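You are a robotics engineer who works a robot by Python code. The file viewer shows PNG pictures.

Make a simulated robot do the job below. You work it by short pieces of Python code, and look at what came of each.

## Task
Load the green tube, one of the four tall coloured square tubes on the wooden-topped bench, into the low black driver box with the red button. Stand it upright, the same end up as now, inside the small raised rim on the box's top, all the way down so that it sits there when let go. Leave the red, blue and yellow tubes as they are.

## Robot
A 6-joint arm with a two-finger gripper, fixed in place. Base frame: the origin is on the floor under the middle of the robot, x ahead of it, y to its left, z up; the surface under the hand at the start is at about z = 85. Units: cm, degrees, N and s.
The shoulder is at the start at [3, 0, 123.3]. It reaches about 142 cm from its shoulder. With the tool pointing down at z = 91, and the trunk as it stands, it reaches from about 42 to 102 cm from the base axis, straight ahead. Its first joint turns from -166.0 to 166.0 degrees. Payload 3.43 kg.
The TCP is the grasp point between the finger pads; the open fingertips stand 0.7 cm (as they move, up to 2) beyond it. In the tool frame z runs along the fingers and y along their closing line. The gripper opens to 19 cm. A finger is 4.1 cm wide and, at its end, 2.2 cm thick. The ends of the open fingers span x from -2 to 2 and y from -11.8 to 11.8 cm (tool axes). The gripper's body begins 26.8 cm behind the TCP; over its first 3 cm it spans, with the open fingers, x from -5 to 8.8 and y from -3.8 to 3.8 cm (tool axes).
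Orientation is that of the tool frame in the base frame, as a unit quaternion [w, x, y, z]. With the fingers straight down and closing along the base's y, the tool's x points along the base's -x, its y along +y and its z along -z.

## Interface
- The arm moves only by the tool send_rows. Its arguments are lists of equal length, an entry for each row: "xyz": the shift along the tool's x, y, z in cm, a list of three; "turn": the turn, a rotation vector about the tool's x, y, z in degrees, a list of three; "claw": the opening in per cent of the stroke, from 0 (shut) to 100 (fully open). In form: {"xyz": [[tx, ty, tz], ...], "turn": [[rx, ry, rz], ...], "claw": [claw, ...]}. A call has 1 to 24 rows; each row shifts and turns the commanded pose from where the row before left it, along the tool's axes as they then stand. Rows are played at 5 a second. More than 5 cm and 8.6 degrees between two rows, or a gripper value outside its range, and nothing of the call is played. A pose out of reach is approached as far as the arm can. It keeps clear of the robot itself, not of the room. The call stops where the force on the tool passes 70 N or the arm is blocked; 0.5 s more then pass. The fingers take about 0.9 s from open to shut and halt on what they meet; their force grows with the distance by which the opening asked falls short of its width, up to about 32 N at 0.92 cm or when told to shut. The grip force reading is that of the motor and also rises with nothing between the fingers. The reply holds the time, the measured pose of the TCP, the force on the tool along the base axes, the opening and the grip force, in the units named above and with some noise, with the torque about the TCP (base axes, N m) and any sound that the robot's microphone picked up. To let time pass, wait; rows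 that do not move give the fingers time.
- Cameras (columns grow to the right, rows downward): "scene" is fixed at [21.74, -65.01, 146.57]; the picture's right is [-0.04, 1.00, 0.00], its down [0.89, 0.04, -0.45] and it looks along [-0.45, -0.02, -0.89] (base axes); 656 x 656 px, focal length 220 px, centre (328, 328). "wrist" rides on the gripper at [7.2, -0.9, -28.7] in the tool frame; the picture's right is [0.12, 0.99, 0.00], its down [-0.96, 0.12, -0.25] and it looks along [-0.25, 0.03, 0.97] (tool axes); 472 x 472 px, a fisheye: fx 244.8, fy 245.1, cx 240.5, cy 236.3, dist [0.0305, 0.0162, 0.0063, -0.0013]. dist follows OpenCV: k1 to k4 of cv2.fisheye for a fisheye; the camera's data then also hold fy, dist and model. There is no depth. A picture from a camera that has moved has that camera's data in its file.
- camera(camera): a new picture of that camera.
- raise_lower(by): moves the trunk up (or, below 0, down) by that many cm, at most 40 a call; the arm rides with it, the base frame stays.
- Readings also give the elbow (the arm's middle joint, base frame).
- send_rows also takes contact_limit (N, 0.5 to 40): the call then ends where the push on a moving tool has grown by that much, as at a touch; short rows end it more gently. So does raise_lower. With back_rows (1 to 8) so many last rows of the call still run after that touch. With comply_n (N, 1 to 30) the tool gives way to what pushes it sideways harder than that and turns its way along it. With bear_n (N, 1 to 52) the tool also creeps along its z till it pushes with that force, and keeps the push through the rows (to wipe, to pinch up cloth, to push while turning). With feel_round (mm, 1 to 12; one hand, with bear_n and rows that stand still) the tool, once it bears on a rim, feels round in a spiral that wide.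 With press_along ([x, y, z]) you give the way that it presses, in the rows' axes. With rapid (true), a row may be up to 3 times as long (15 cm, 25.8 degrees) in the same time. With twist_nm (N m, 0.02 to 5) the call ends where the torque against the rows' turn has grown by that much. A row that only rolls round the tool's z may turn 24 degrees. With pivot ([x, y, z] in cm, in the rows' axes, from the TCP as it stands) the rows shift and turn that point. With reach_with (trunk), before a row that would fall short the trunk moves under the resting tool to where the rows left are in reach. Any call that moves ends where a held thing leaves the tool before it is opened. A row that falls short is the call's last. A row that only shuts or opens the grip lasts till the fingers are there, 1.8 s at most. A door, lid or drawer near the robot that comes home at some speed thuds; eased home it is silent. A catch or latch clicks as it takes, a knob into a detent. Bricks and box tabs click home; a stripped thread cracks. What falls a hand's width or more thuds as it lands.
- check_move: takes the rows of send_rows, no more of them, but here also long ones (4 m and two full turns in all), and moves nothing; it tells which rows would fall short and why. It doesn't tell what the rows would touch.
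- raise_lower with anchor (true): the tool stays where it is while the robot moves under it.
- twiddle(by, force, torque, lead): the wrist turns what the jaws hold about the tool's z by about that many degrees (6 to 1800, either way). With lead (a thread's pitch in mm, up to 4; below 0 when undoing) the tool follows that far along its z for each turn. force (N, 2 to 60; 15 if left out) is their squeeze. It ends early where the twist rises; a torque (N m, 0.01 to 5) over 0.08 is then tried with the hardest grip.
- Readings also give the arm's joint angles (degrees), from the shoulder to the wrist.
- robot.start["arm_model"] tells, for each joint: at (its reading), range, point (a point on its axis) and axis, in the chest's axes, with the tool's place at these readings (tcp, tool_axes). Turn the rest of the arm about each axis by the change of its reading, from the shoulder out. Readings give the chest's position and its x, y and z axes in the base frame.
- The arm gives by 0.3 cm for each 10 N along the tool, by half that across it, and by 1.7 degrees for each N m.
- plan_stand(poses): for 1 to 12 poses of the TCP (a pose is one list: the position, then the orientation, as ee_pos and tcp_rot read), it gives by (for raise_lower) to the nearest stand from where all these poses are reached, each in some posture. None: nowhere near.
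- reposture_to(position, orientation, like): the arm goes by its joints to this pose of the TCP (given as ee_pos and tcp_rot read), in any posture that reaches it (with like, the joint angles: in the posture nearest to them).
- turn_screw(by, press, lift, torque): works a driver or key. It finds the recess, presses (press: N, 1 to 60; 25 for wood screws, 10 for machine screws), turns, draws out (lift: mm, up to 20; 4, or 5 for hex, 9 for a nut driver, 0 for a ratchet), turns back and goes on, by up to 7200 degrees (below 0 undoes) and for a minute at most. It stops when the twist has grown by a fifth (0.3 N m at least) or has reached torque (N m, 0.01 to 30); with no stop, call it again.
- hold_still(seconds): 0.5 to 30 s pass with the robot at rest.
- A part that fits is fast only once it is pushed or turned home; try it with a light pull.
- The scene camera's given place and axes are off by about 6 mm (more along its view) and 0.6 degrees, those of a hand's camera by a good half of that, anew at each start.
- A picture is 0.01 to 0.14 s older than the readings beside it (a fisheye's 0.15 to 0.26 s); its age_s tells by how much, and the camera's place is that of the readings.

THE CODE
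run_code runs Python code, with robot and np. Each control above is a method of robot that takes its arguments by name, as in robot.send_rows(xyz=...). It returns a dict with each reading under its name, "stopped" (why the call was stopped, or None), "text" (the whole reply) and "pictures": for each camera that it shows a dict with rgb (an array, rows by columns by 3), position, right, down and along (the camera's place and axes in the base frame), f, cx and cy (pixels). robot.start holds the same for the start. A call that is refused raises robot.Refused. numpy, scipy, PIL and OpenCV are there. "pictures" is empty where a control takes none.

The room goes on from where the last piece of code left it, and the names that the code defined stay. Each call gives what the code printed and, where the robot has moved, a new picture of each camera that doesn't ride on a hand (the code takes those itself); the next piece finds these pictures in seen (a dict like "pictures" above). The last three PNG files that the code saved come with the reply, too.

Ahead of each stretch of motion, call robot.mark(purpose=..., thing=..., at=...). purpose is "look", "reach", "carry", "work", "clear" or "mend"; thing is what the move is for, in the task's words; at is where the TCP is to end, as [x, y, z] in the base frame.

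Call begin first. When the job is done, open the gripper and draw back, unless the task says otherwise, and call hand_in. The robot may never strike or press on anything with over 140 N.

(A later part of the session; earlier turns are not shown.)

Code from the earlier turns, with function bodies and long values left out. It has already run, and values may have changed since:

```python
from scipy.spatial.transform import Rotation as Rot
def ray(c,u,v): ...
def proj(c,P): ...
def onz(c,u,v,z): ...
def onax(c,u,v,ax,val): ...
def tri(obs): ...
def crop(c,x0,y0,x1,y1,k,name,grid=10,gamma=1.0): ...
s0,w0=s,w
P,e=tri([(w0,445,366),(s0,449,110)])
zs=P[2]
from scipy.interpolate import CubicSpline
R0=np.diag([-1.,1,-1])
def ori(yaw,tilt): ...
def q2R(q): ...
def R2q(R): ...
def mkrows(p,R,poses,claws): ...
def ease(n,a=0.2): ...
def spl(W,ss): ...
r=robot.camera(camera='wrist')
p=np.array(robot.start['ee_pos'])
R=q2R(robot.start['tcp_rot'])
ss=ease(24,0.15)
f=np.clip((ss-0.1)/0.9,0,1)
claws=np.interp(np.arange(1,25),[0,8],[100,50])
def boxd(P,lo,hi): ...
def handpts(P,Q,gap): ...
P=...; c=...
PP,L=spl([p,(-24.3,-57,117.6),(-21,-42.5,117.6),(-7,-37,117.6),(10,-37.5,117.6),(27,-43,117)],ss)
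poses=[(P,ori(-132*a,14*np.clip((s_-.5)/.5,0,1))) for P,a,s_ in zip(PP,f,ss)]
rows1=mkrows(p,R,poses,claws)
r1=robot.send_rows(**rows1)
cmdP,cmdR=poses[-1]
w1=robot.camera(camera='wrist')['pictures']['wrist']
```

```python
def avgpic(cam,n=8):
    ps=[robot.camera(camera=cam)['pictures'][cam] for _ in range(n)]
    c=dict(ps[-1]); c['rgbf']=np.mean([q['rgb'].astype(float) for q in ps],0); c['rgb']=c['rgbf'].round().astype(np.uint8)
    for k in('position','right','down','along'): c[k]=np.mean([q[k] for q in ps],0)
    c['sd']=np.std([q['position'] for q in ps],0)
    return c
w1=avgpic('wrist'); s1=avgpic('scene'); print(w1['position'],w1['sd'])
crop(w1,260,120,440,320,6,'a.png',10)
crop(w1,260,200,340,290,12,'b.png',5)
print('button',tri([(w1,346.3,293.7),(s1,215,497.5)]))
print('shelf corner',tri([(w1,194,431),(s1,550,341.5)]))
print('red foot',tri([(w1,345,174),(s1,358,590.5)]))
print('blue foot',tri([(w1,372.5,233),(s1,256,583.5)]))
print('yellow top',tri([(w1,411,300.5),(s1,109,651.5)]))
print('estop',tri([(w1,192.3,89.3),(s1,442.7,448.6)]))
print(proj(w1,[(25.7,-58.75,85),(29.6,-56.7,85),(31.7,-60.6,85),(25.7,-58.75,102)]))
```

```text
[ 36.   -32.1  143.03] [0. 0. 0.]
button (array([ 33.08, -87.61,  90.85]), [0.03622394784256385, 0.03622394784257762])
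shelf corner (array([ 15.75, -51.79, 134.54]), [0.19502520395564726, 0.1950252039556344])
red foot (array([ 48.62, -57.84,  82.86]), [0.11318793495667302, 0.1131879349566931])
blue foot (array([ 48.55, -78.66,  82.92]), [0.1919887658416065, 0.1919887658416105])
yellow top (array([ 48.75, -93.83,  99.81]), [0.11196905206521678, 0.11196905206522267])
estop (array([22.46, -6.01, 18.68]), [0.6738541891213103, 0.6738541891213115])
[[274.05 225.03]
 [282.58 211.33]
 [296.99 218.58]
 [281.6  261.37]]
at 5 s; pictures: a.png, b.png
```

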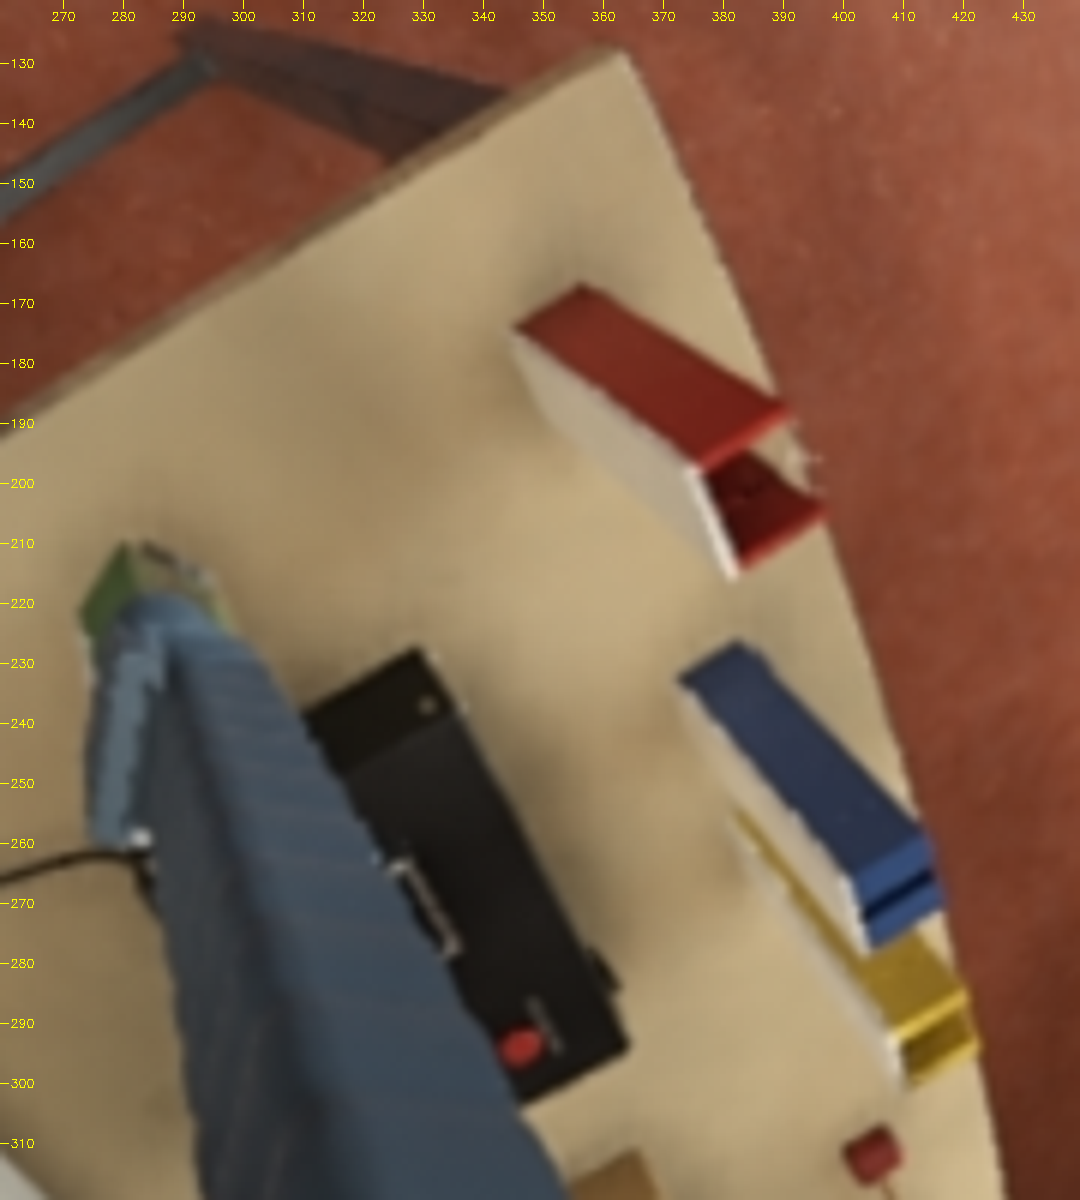

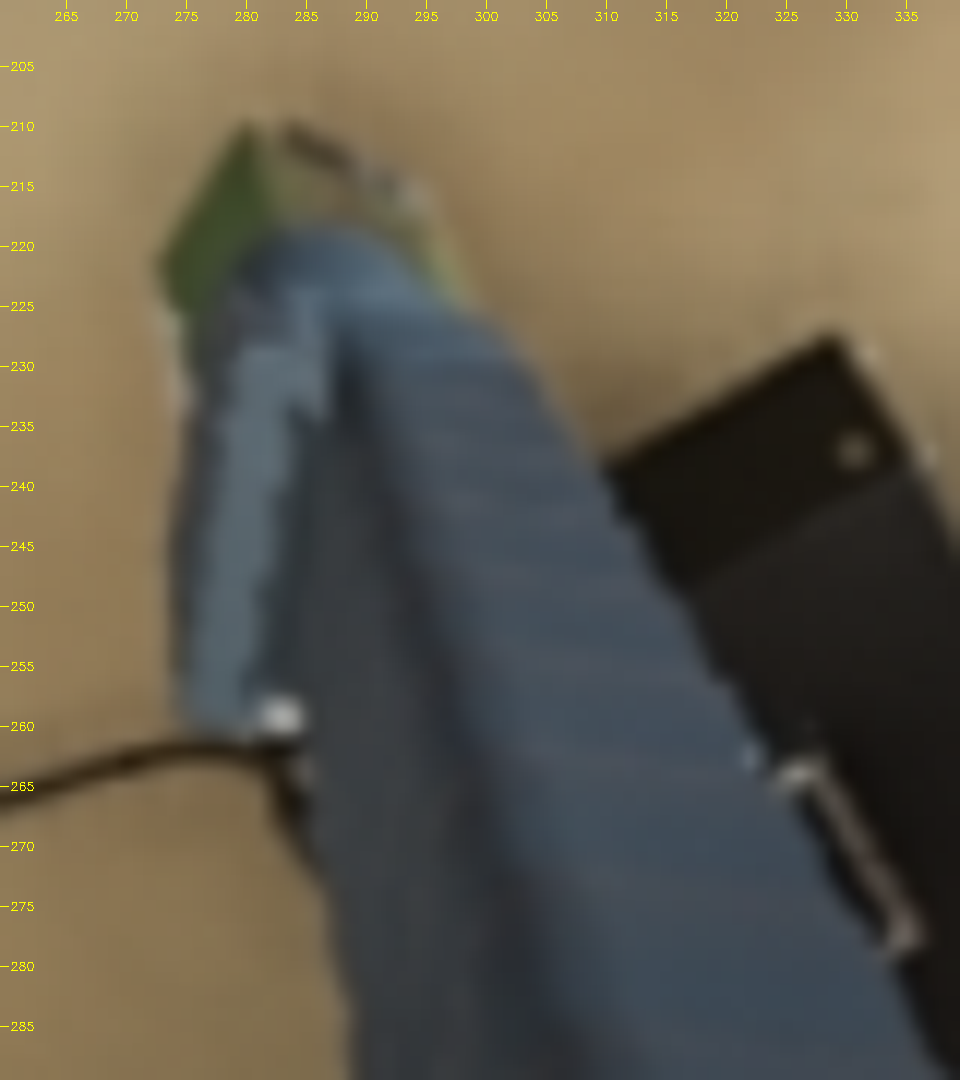

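```python
print('green top',tri([(w1,282,260),(s1,364.3,467.8)]),'foot',tri([(w1,272,223),(s1,353.3,460)]))
from scipy.spatial.transform import Slerp
def slerp(Ra,Rb,ss): return Slerp([0,1],Rot.from_matrix([Ra,Rb]))(np.clip(ss,0,1)).as_matrix()
G=np.array([28.8,-59.6,97.5]);Rg=ori(26.3-180,20)
pre=G-9*Rg[:,2]
p=np.array(r1['ee_pos']);R=q2R(r1['tcp_rot'])
print(Rot.from_matrix(R.T@cmdR).as_rotvec(degrees=True))
ss=ease(10,0.35)
PP,L=spl([cmdP,(31.3,-53,113),pre],ss)
poses=list(zip(PP,slerp(cmdR,Rg,ss)))
rows=mkrows(cmdP,cmdR,poses,[50]*10)
print(PP,L)
robot.mark(purpose='reach',thing='green tube',at=G.tolist())
r2=robot.send_rows(**rows);print(r2['text'])
cmdP,cmdR=poses[-1]
w2=avgpic('wrist'); s2=avgpic('scene')
crop(w2,0,0,472,472,3,'a.png',20)
crop(w2,180,170,380,330,7,'b.png',10)
```

```text
green top (array([ 25.8 , -58.61, 101.79]), [0.10178863247822541, 0.10178863247823651]) foot (array([ 25.58, -58.54,  83.87]), [0.22158781430242216, 0.22158781430243016])
[-0.01  0.1  -0.19]
[[ 27.2  -43.4  116.91]
 [ 27.79 -44.59 116.63]
 [ 28.76 -46.57 116.12]
 [ 29.97 -49.23 115.23]
 [ 30.98 -51.88 113.84]
 [ 31.54 -54.22 111.81]
 [ 31.67 -56.09 109.4 ]
 [ 31.63 -57.3  107.5 ]
 [ 31.58 -58.01 106.34]
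 [ 31.56 -58.24 105.96]] 20.573303916962633
t: 8.6
ee_pos: [31.58, -58.33, 106.04]
tcp_rot: [0.039, 0.959, 0.224, -0.169]
contact_force: [0.2, 0.7, -0.4]
torque: [-0.02, -0.03, 0.03]
finger_gap: 9.46
grasp_force: 0.2
joint angles: [51.6, 29.1, 0.0, 103.4, -24.1, 54.4, 117.5]
elbow: [22.59, -24.64, 170.96]
joints allow a turn about the tool's z of: [50.0, -290.0]
trunk travel left (down, up): [-21.0, 23.0]
chest position: [0.09, -0.06, 123.17]
chest axes: [[1.0, -0.0001, -0.0005], [0.0001, 1.0, 0.0], [0.0005, 0.0, 1.0]]
at 9 s; pictures: scene, a.png, b.png
```

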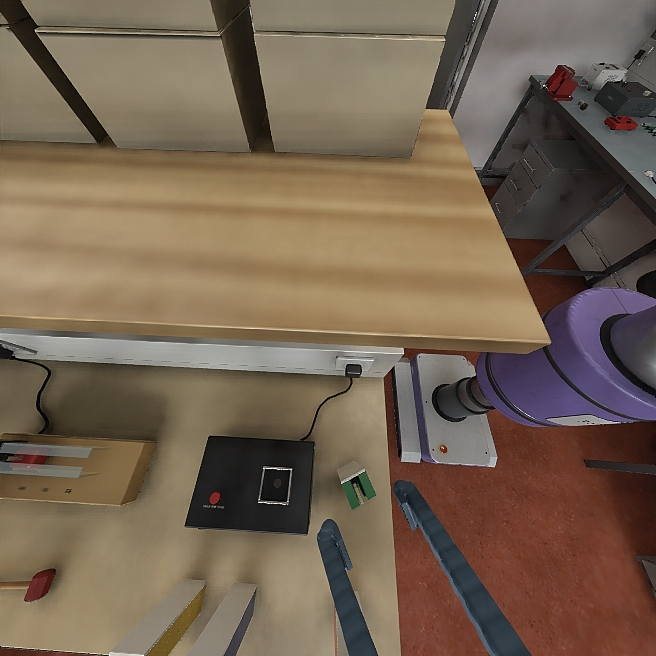

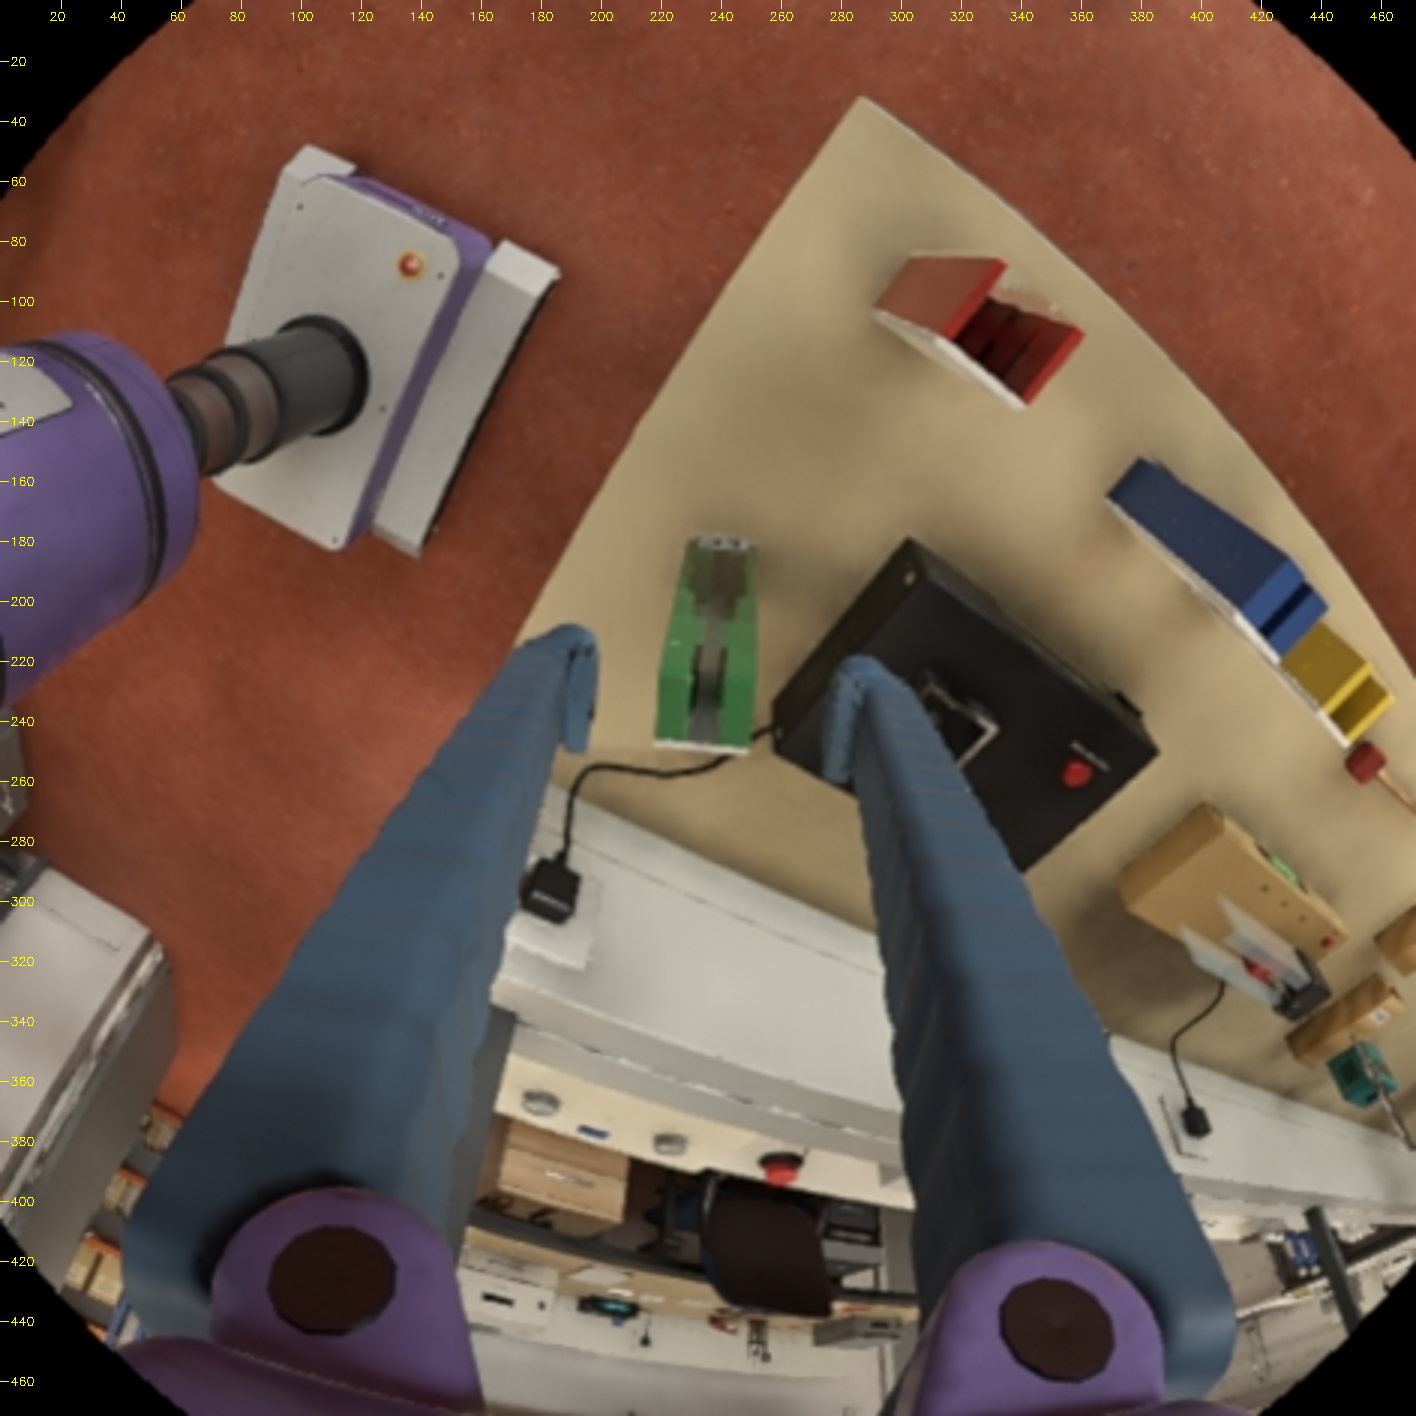

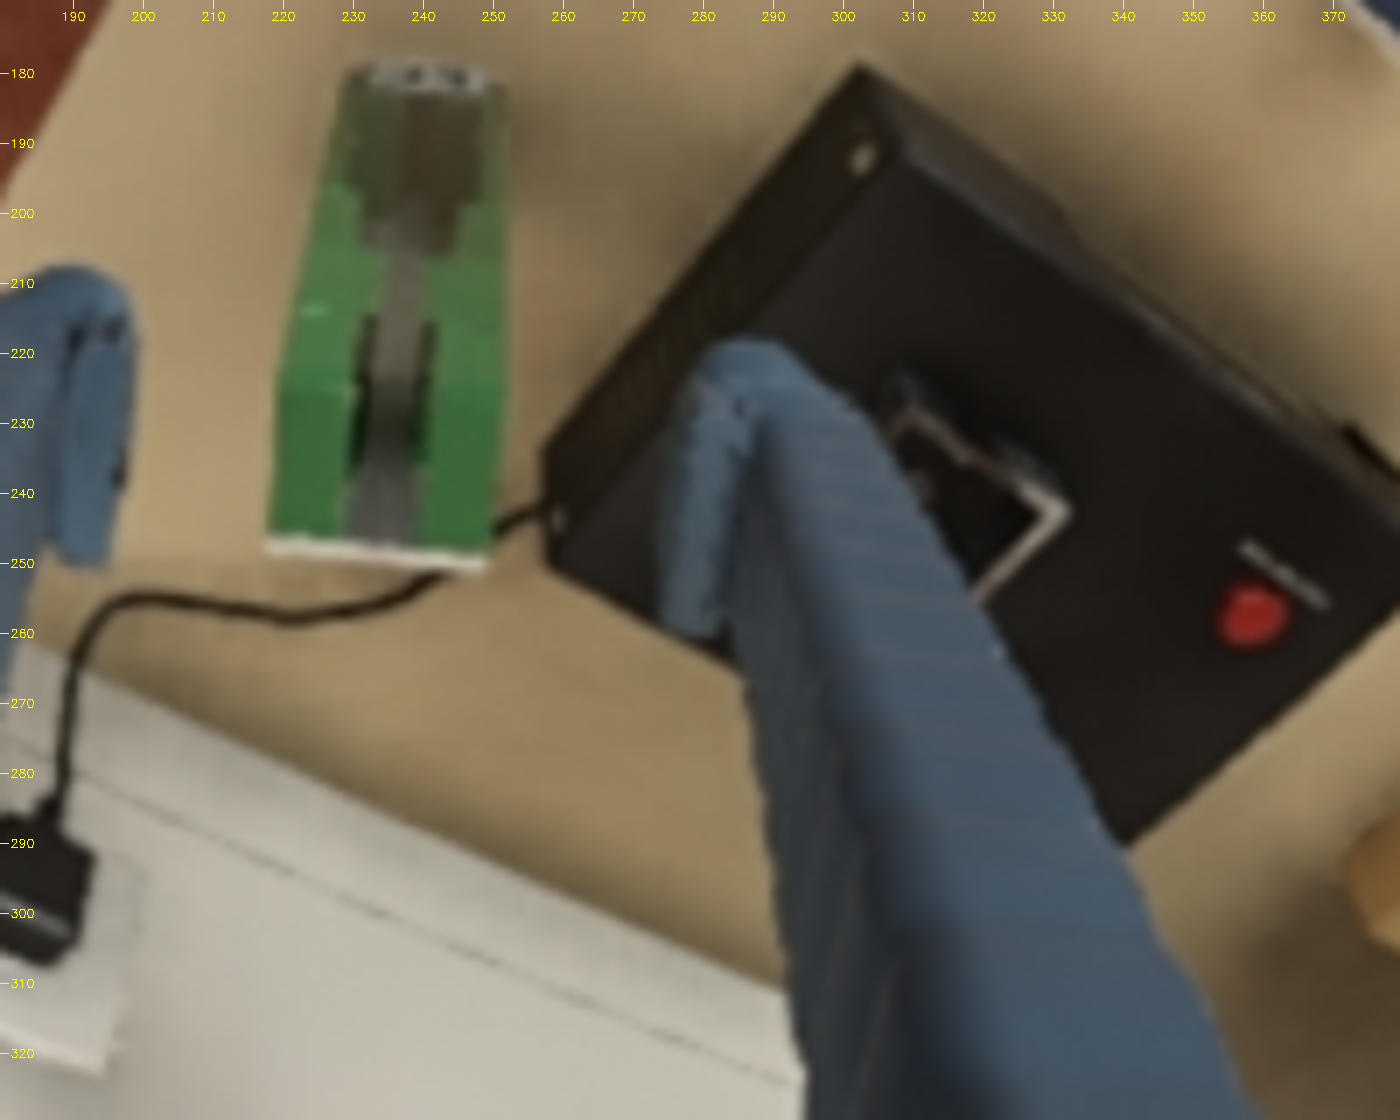

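```python
for n,a,b in [('topBack+y',(217.3,248.3),(364.3,467.8)),('topBack-y',(249,251.3),(340,481)),('gFront+y',(219.3,223.5),(376,494.6)),('gFront-y',(252,226.5),(351.8,509.6))]:
    print(n,tri([(w2,*a),(s1,*b)]))
print('button',tri([(w2,358.5,257.3),(s1,215,497.5)]),tri([(w2,358.5,257.3),(w1,346.3,293.7)]))
print('rim',tri([(w2,331,242.7),(s1,258.5,502)]),tri([(w2,331,242.7),(w1,335.5,277.8)]))
print('redfoot',tri([(w2,290.5,103),(w1,345,174)]))
print('benchcorner',tri([(w2,287,31.5),(w1,363.5,129)]))
print('TCP in wrist',proj(w2,[r2['ee_pos']]),'scene',proj(s2,[r2['ee_pos']]))
crop(w2,205,170,265,260,12,'a.png',5)
crop(w2,275,20,472,260,5,'b.png',10)
crop(s2,170,420,440,600,5,'c.png',10,gamma=.6)
```

```text
topBack+y (array([ 25.54, -58.25, 101.82]), [0.36050954177730005, 0.36050954177729])
topBack-y (array([ 27.61, -62.44, 101.68]), [0.32487204873972153, 0.3248720487397156])
gFront+y (array([ 29.26, -56.41, 101.57]), [0.348994782845812, 0.3489947828457946])
gFront-y (array([ 31.38, -60.45, 101.54]), [0.34269465595796295, 0.34269465595797094])
button (array([ 32.83, -87.19,  91.55]), [0.191235973821561, 0.19123597382154794]) (array([ 33.11, -85.96,  92.51]), [0.09605480332459958, 0.09605480332459222])
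rim (array([ 32.74, -77.77,  93.4 ]), [0.2730557208001661, 0.2730557208001811]) (array([ 32.78, -77.16,  93.78]), [0.062228838935614525, 0.062228838935616024])
redfoot (array([ 48.08, -57.07,  85.06]), [0.21230432502949864, 0.21230432502948962])
benchcorner (array([ 57.87, -49.48,  85.09]), [0.019871816227626626, 0.01987181622765036])
TCP in wrist [[241.24 236.7 ]] scene [[371.68 519.54]]
at 9 s; pictures: a.png, b.png, c.png
```

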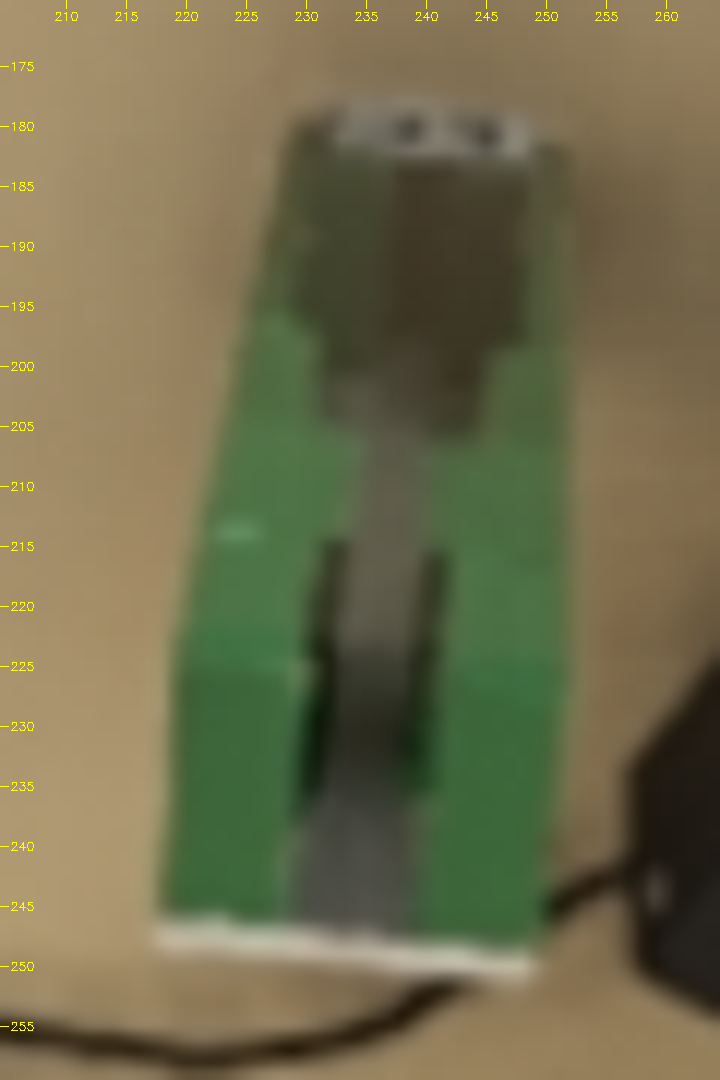

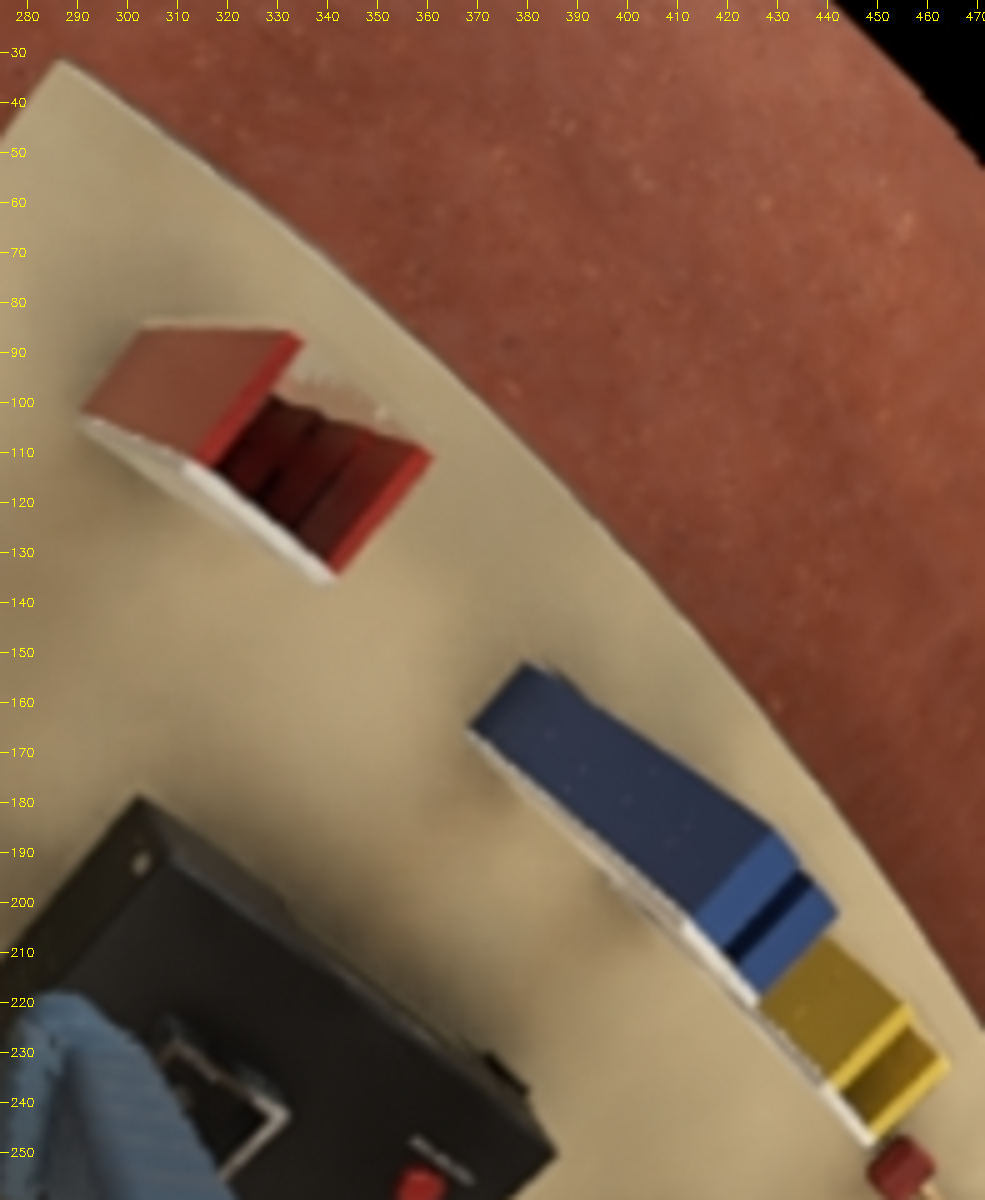

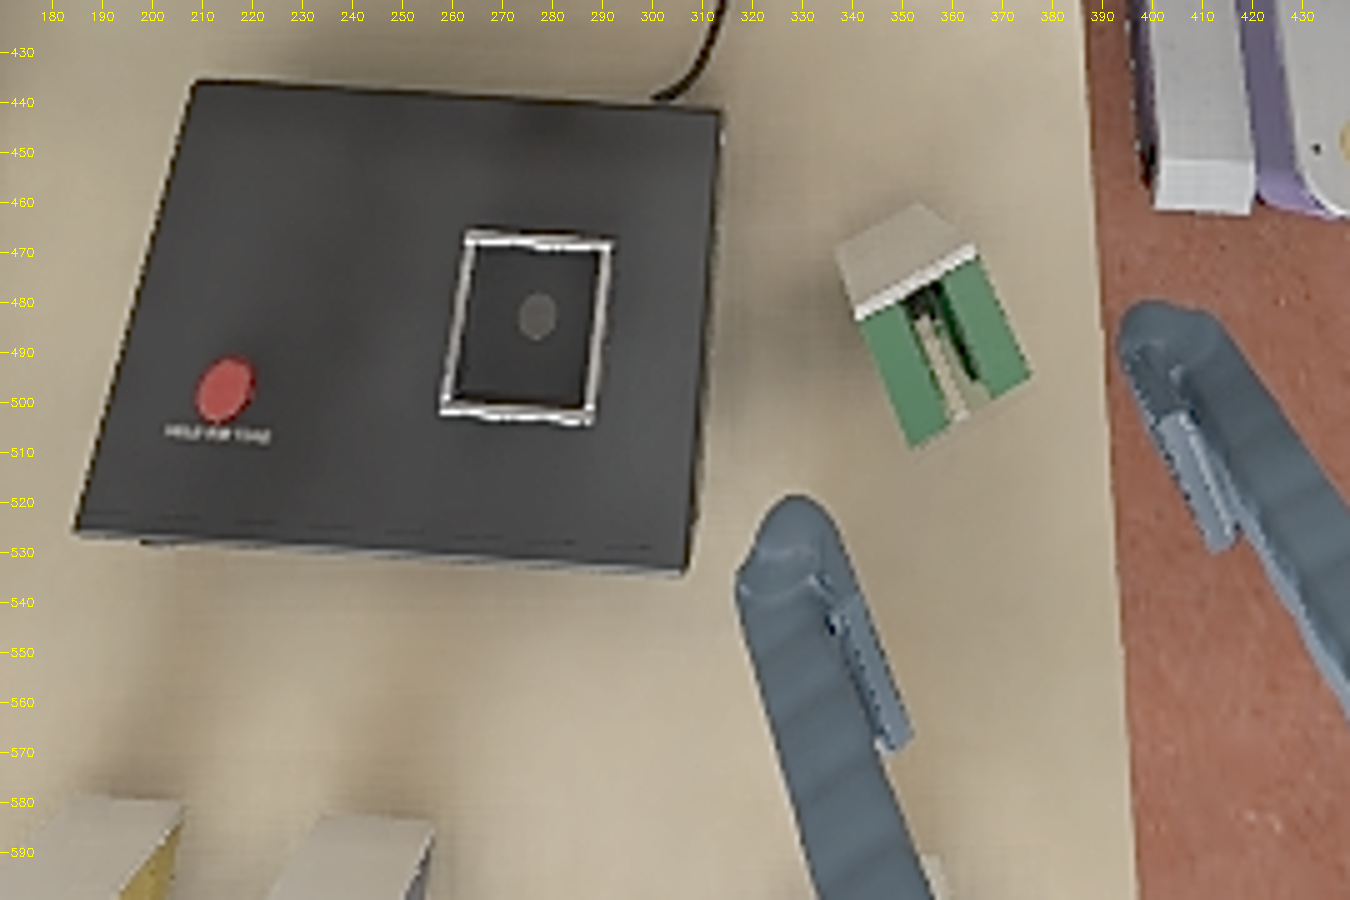

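```python
from scipy.optimize import least_squares
def dark(c,u,v,r=3):
    g=c['rgb'].astype(float).mean(2)
    for _ in range(3):
        x0,y0=int(round(u)),int(round(v));a=g[y0-r:y0+r+1,x0-r:x0+r+1]
        Y,X=np.mgrid[y0-r:y0+r+1,x0-r:x0+r+1]
        wv=np.clip(np.median(a)-a-4,0,None)*(np.hypot(X-u,Y-v)<=r-.5)
        u,v=(wv*X).sum()/wv.sum(),(wv*Y).sum()/wv.sum()
    return (u,v)
def blob(c,u,v,r,fn):
    a=c['rgb'].astype(float);Y,X=np.mgrid[:a.shape[0],:a.shape[1]]
    m=fn(a)&(np.hypot(X-u,Y-v)<r);return X[m].mean(),Y[m].mean()
red=lambda a:(a[...,0]>1.8*a[...,1])&(a[...,0]>80)
obs={
'sc1':dict(w1=dark(w1,167,56),w2=dark(w2,99.5,68.3),s=dark(s1,485.7,452.3)),
'sc2':dict(w1=dark(w1,199.3,96.3),w2=dark(w2,146.3,91.3),s=dark(s1,432.8,449.2)),
'sc3':dict(w1=dark(w1,163.7,126.3),w2=dark(w2,127,135.7),s=dark(s1,426,401.5)),
'sc4':dict(w1=dark(w1,129,158),w2=dark(w2,111.2,179.3),s=dark(s1,419.2,356.5)),
'estop':dict(w1=(192.3,89.3),w2=(136.3,87.7),s=(442.7,448.6)),
'trunk':dict(w0=(316,342.5),s=(403,353.5)),
'gfoot':dict(w0=(258,354.5),s=(353.3,460),w1=(272,223)),
'shelfF':dict(w0=(445,366),s=(447.5,109.5)),
'shelfN':dict(w1=(194,431),s=(550,341.5)),
'shelfNb':dict(w1=(195,417),s=(528,353)),
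'r1':dict(w1=(374,198),w2=(311,113)),'r2':dict(w1=(381.5,216),w2=(340,137)),'r3':dict(w1=(391,187.5),w2=(332,85.7)),'r4':dict(w1=(397,204.5),w2=(361.3,111)),
'rfoot':dict(w1=(344.3,174.6),w2=(289.8,104),s=(358,590.5)),
'bfoot':dict(w1=(372,233.5),w2=(367.5,166),s=(256,583.5)),
'ytop':dict(w1=(411,300.5),w2=(448.5,249),s=(109,651.5)),
'bx1':dict(w1=(364.5,294.5),w2=(385.7,250),s=(184.3,526.3)),
'bx2':dict(w1=(336,238.5),w2=(308,190.5),s=(306.8,534.3)),
'bx3':dict(w2=(257.5,250),s=(313.8,442)),
'bx4':dict(w1=(329,227),w2=(302.3,178.5)),
'btn':dict(w1=blob(w1,346,294,8,red),w2=blob(w2,358.5,257,9,red),s=blob(s1,215,497.5,10,red)),
'rimF-':dict(w1=(335.2,277.5),w2=(331,242.7),s=(258.7,502)),
'rimF+':dict(w1=(327.3,263.5),w2=(309.3,228.7),s=(287.3,504)),
'bench':dict(w1=(363.5,129),w2=(287,31.5)),
'gB+':dict(w2=(217.3,248.4),s=(364.3,467.8)),'gB-':dict(w2=(249,251.3),s=(340,481)),
'gF+':dict(w2=(219,225),s=(376,494.6)),'gF-':dict(w2=(251.6,228),s=(351.8,509.6)),
}
drk=lambda a:(a[...,2]<48)&(a[...,0]<70)
kn=[blob(w2,110.3,426,26,drk),blob(w2,351.8,442.6,24,drk)];print(kn)
toolpose={'w0':(np.array(robot.start['ee_pos']),q2R(robot.start['tcp_rot'])),'w1':(np.array(r1['ee_pos']),q2R(r1['tcp_rot'])),'w2':(np.array(r2['ee_pos']),q2R(r2['tcp_rot']))}
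cams=dict(w0=w0,w1=w1,w2=w2,s=s1)
def camR(c): return np.stack([c['right'],c['down'],c['along']],1)
for k,(p_,R_) in toolpose.items(): print(k,R_.T@(cams[k]['position']-p_),(R_.T@camR(cams[k])).T.round(4).tolist())
p_,R_=toolpose['w2']
wt=dict(w2);wt['position']=R_.T@(w2['position']-p_)
for k in('right','down','along'): wt[k]=R_.T@w2[k]
def adj(c,d):
    C=camR(c);o=dict(c);o['position']=np.array(c['position'])+C@d[:3]
    C2=C@Rot.from_rotvec(d[3:6],degrees=True).as_matrix()
    o['right'],o['down'],o['along']=C2.T;return o
crop(w2,165,195,310,275,9,'a.png',5)
crop(w0,130,190,350,280,6,'b.png',5)
```

```text
[(np.float64(109.44969512195122), np.float64(427.7560975609756)), (np.float64(351.7687564234327), np.float64(443.0955806783145))]
w0 [  7.09  -0.84 -28.47] [[0.1154, 0.9933, -0.0003], [-0.9624, 0.1117, -0.2475], [-0.2458, 0.0289, 0.9689]]
w1 [  7.26  -0.87 -28.87] [[0.1186, 0.9929, 0.001], [-0.9625, 0.1152, -0.2457], [-0.2441, 0.0283, 0.9693]]
w2 [  7.28  -0.96 -28.7 ] [[0.1181, 0.993, -0.0001], [-0.9623, 0.1145, -0.2461], [-0.2444, 0.0293, 0.9693]]
at 9 s; pictures: a.png, b.png
```

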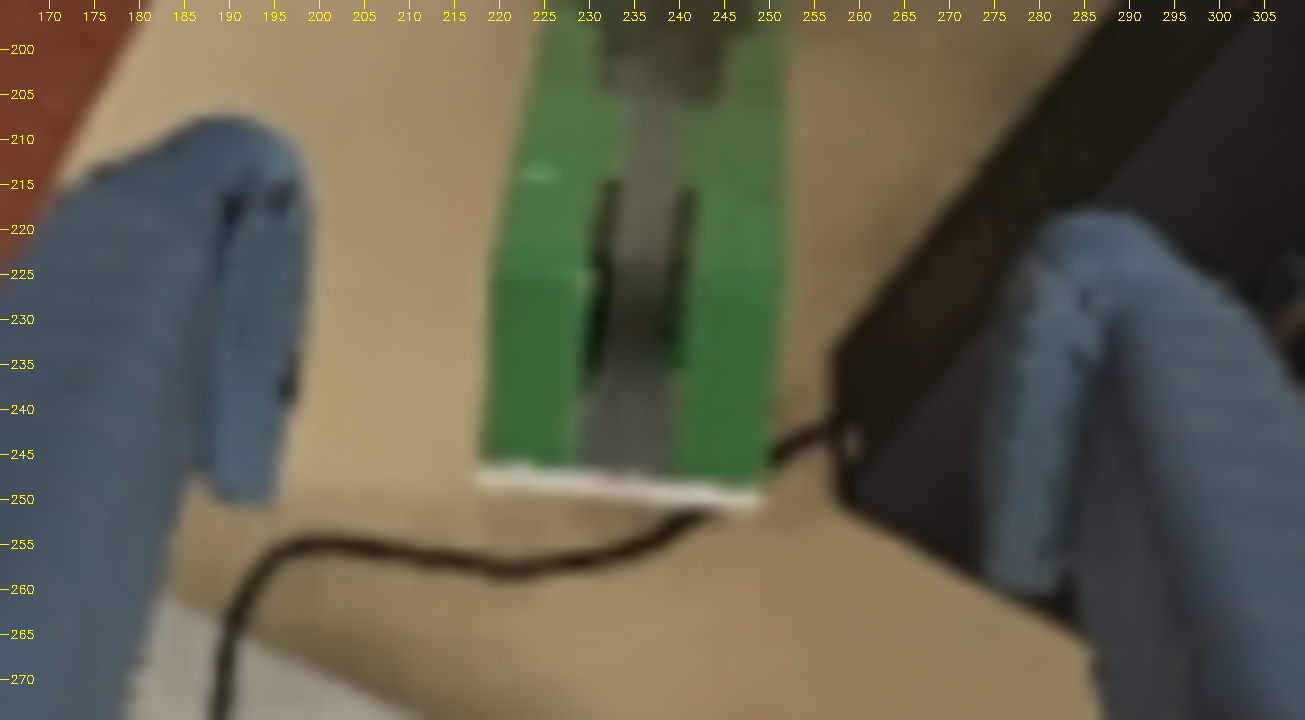

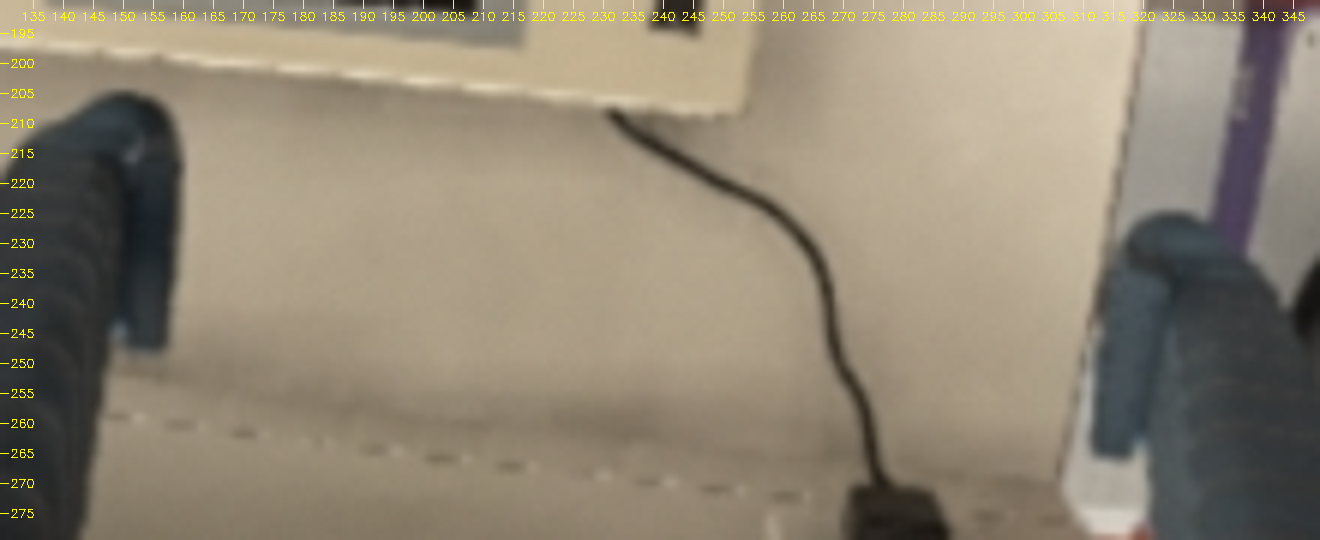

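```python
Cm=Rot.from_matrix(np.mean([R_.T@camR(cams[k]) for k,(p_,R_) in toolpose.items()],0)).as_matrix()
tm=np.array([7.21,-0.89,-28.68])
wt['position']=tm;wt['right'],wt['down'],wt['along']=Cm.T
def tool_of(c):
    Q=Rot.from_matrix(camR(c)@Cm.T).as_matrix();return np.array(c['position'])-Q@tm,Q
# symmetric pairs on the gripper: left px, right px, guess (x,|y|,z), sigma
sym=[(kn[0],kn[1],(2.6,2.8,-26),(1,1,1)),
     ((194.8,250.8),(274.3,259.8),(-1.8,4.73,-1.5),(.5,.2,1)),
     ((190,207.3),(286.5,217.8),(2,5.7,1.5),(.7,.7,.7)),
     ((157.5,248),(311.3,265.3),(-1.8,9.4,-2.5),(.5,.3,1)),
     ((150.5,204.6),(325,224.7),(2,10.6,.3),(.7,.7,.7))]
def BA(obs,cams,extra=None,verbose=True):
    names=list(obs);ck=[k for k in cams if k!='s']
    X0=np.array([tri([(cams[k],*uv) for k,uv in obs[n].items()])[0] for n in names])
    x0=np.r_[np.zeros(12),np.zeros(6*len(ck)),np.ravel([s_[2] for s_ in sym]),X0.ravel()]
    def unpack(x):
        dw,ds=x[:6],x[6:12];i=12;dd=x[i:i+6*len(ck)].reshape(-1,6);i+=6*len(ck)
        S=x[i:i+3*len(sym)].reshape(-1,3);i+=3*len(sym)
        X=dict(zip(names,x[i:].reshape(-1,3)))
        cc={k:adj(cams[k],dw+d) for k,d in zip(ck,dd)};cc['s']=adj(cams['s'],ds)
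        return dw,ds,dd,S,X,cc
    def res(x):
        dw,ds,dd,S,X,cc=unpack(x)
        r=[dw/[.3,.3,.4,.3,.3,.3],ds/[.5,.5,.8,.5,.5,.5],(dd/[.06,.06,.06,.06,.06,.06]).ravel()]
        c=adj(wt,dw)
        for (l,rr,g,sg),P in zip(sym,S):
            r+=[(proj(c,P*[1,-1,1])[0]-l)/.8,(proj(c,P)[0]-rr)/.8,(P-g)/sg]
        for n in names:
            for k,uv in obs[n].items(): r.append((proj(cc[k],X[n])[0]-uv)/(.25 if n[:2]=='sc' else .6))
        if extra: r.append(extra(X))
        return np.concatenate(r)
    o=least_squares(res,x0,loss='soft_l1');dw,ds,dd,S,X,cc=unpack(o.x)
    if verbose:
        sd=np.sqrt(np.diag(np.linalg.inv(o.jac.T@o.jac)))
        print('cost',o.cost,'dw',dw,sd[:6],'\nds',ds,sd[6:12],'\n',dd,'\n',S)
        for n in names: print(n,X[n],{k:(proj(cc[k],X[n])[0]-uv).round(1).tolist() for k,uv in obs[n].items()})
    return dw,ds,X,cc
def extra(X):
    def same(ns): z=np.array([X[n][2] for n in ns]);return (z-z.mean())/.1
    return np.r_[same(['gfoot','rfoot','bfoot','bench']),same(['r1','r2','r3','r4']),same(['gB+','gB-','gF+','gF-']),same(['bx1','bx2','bx3']),same(['rimF-','rimF+']),same(['sc1','sc2','sc3','sc4']),(X['gfoot']-X['gB+'])[:2]/.05,(X['rfoot']-X['r1'])[:2]/.05]
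dw,ds,X,cc=BA(obs,cams,extra)
print(tool_of(w2))
```

```text
cost 29.218868358811235 dw [ 0.45 -0.02 -0.12 -0.29  0.15  0.21] [0.07 0.23 0.34 0.19 0.12 0.16] 
ds [-0.12 -0.17 -0.44 -0.19 -0.04 -0.69] [0.16 0.2  0.35 0.13 0.15 0.17] 
 [[ 0.01  0.01 -0.02 -0.01  0.02 -0.  ]
 [-0.04  0.04  0.04 -0.03 -0.04  0.04]
 [ 0.03 -0.06 -0.01  0.04  0.02 -0.03]] 
 [[  2.33   2.56 -26.19]
 [ -2.01   4.7   -1.78]
 [  2.55   6.15   1.56]
 [ -2.06   9.17  -2.29]
 [  2.55  10.99   0.31]]
sc1 [23.31 12.87 23.85] {'w1': [-0.0, -0.0], 'w2': [-0.1, -0.2], 's': [-0.2, -0.1]}
sc2 [ 23.34 -12.79  23.83] {'w1': [0.1, 0.0], 'w2': [-0.1, -0.0], 's': [0.0, -0.1]}
sc3 [  0.79 -12.76  23.83] {'w1': [0.0, 0.1], 'w2': [0.0, 0.0], 's': [0.1, 0.0]}
sc4 [-24.7  -12.96  23.83] {'w1': [-0.0, -0.1], 'w2': [0.3, 0.2], 's': [0.3, 0.0]}
estop [22.8  -7.77 23.71] {'w1': [-0.0, 0.0], 'w2': [0.1, -0.0], 's': [0.1, -0.0]}
trunk [  4.98 -50.05 103.82] {'w0': [-0.6, -0.1], 's': [0.4, -0.1]}
gfoot [ 25.85 -58.45  85.12] {'w0': [1.0, 0.3], 's': [0.1, -0.3], 'w1': [-0.1, -0.4]}
shelfF [-16.15 -51.98 134.79] {'w0': [0.2, 0.1], 's': [-0.2, 0.2]}
shelfN [ 15.83 -51.97 134.89] {'w1': [-0.5, 0.3], 's': [-0.1, 0.2]}
shelfNb [ 15.89 -51.91 133.18] {'w1': [0.6, -0.4], 's': [0.1, -0.3]}
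r1 [ 48.05 -57.62 102.11] {'w1': [-0.2, 0.0], 'w2': [0.1, 0.2]}
r2 [ 48.03 -62.15 102.11] {'w1': [-0.3, 0.2], 'w2': [0.1, -0.2]}
r3 [ 52.05 -57.61 102.12] {'w1': [-0.5, 0.0], 'w2': [0.2, -0.1]}
r4 [ 52.09 -62.16 102.08] {'w1': [0.4, 1.5], 'w2': [-0.3, -0.2]}
rfoot [ 48.04 -57.63  85.13] {'w1': [-1.1, 0.3], 'w2': [-0.6, -0.7], 's': [-0.6, 0.5]}
bfoot [ 48.12 -77.8   85.11] {'w1': [-1.0, -0.3], 'w2': [-0.5, 0.4], 's': [-0.4, 0.6]}
ytop [ 48.07 -92.23 102.09] {'w1': [-1.1, 1.4], 'w2': [-0.5, -0.6], 's': [-0.1, 0.2]}
bx1 [ 38.11 -91.62  91.99] {'w1': [0.4, -0.3], 'w2': [0.3, 0.2], 's': [0.2, -0.2]}
bx2 [ 38.07 -68.03  92.  ] {'w1': [-0.2, -0.5], 'w2': [0.2, 0.2], 's': [-0.0, -0.0]}
bx3 [ 22.53 -68.02  91.98] {'w2': [-0.3, 0.2], 's': [-0.2, 0.3]}
bx4 [ 38.07 -68.19  85.79] {'w1': [-0.1, 0.3], 'w2': [-0.0, -0.2]}
btn [ 33.31 -86.85  92.67] {'w1': [-0.1, 0.0], 'w2': [0.2, 0.0], 's': [0.1, -0.0]}
rimF- [ 33.16 -77.55  94.29] {'w1': [0.8, 0.2], 'w2': [-0.0, -0.1], 's': [0.2, -0.2]}
rimF+ [ 33.15 -71.98  94.3 ] {'w1': [0.4, 0.2], 'w2': [0.3, -0.2], 's': [0.4, -0.4]}
bench [ 58.2  -50.12  85.13] {'w1': [-0.1, -0.3], 'w2': [0.1, 0.2]}
gB+ [ 25.84 -58.43 102.19] {'w2': [0.4, 0.2], 's': [-0.2, 0.1]}
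gB- [ 27.97 -62.53 102.17] {'w2': [-0.0, 0.2], 's': [0.1, 0.1]}
gF+ [ 29.5  -56.56 102.21] {'w2': [-0.0, -0.0], 's': [-0.1, -0.0]}
gF- [ 31.63 -60.53 102.23] {'w2': [0.1, -0.2], 's': [0.0, -0.2]}
(array([ 31.63, -58.25, 106.03]), array([[ 0.84,  0.44, -0.31],
       [ 0.42, -0.9 , -0.15],
       [-0.34, -0.  , -0.94]]))
at 9 s; pictures: none, as the robot has not moved
```

```python
G=np.array([28.91,-59.42,99.2]);Rg=ori(27.8-180,20)
p,R=tool_of(w2)
ss=ease(7,0.4)
poses=[(p+(G-p)*a,Q) for a,Q in zip(ss,slerp(R,Rg,np.minimum(1,ss*1.5)))]
poses+=[poses[-1]]*4
claws=[49,47,45,43,41,38,35,30,25,20,16]
rows=mkrows(p,R,poses,claws)
robot.mark(purpose='reach',thing='green tube',at=G.tolist())
r3=robot.send_rows(**rows);print(r3['text'])
w3=avgpic('wrist'); s3=avgpic('scene')
print(tool_of(w3))
crop(w3,150,120,400,320,6,'a.png',10)
crop(s3,300,440,420,560,9,'b.png',10)
```

```text
t: 12.1
ee_pos: [29.03, -59.5, 99.22]
tcp_rot: [0.041, 0.956, 0.234, -0.172]
contact_force: [-0.8, -0.2, 0.7]
mean force: [-0.24, 0.31, 0.4]
torque: [-0.02, 0.06, -0.01]
finger_gap: 4.6
grasp_force: 31.2
joint angles: [53.8, 32.9, 0.0, 107.7, -28.2, 46.3, 119.5]
elbow: [23.53, -27.92, 168.77]
joints allow a turn about the tool's z of: [50.0, -290.0]
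trunk travel left (down, up): [-21.0, 23.0]
chest position: [0.09, -0.06, 123.17]
chest axes: [[1.0, 0.0, -0.0005], [0.0, 1.0, 0.0], [0.0005, 0.0, 1.0]]
(array([ 29.12, -59.51,  99.29]), array([[ 0.83,  0.47, -0.31],
       [ 0.44, -0.88, -0.16],
       [-0.35, -0.  , -0.94]]))
at 12 s; pictures: scene, a.png, b.png
```

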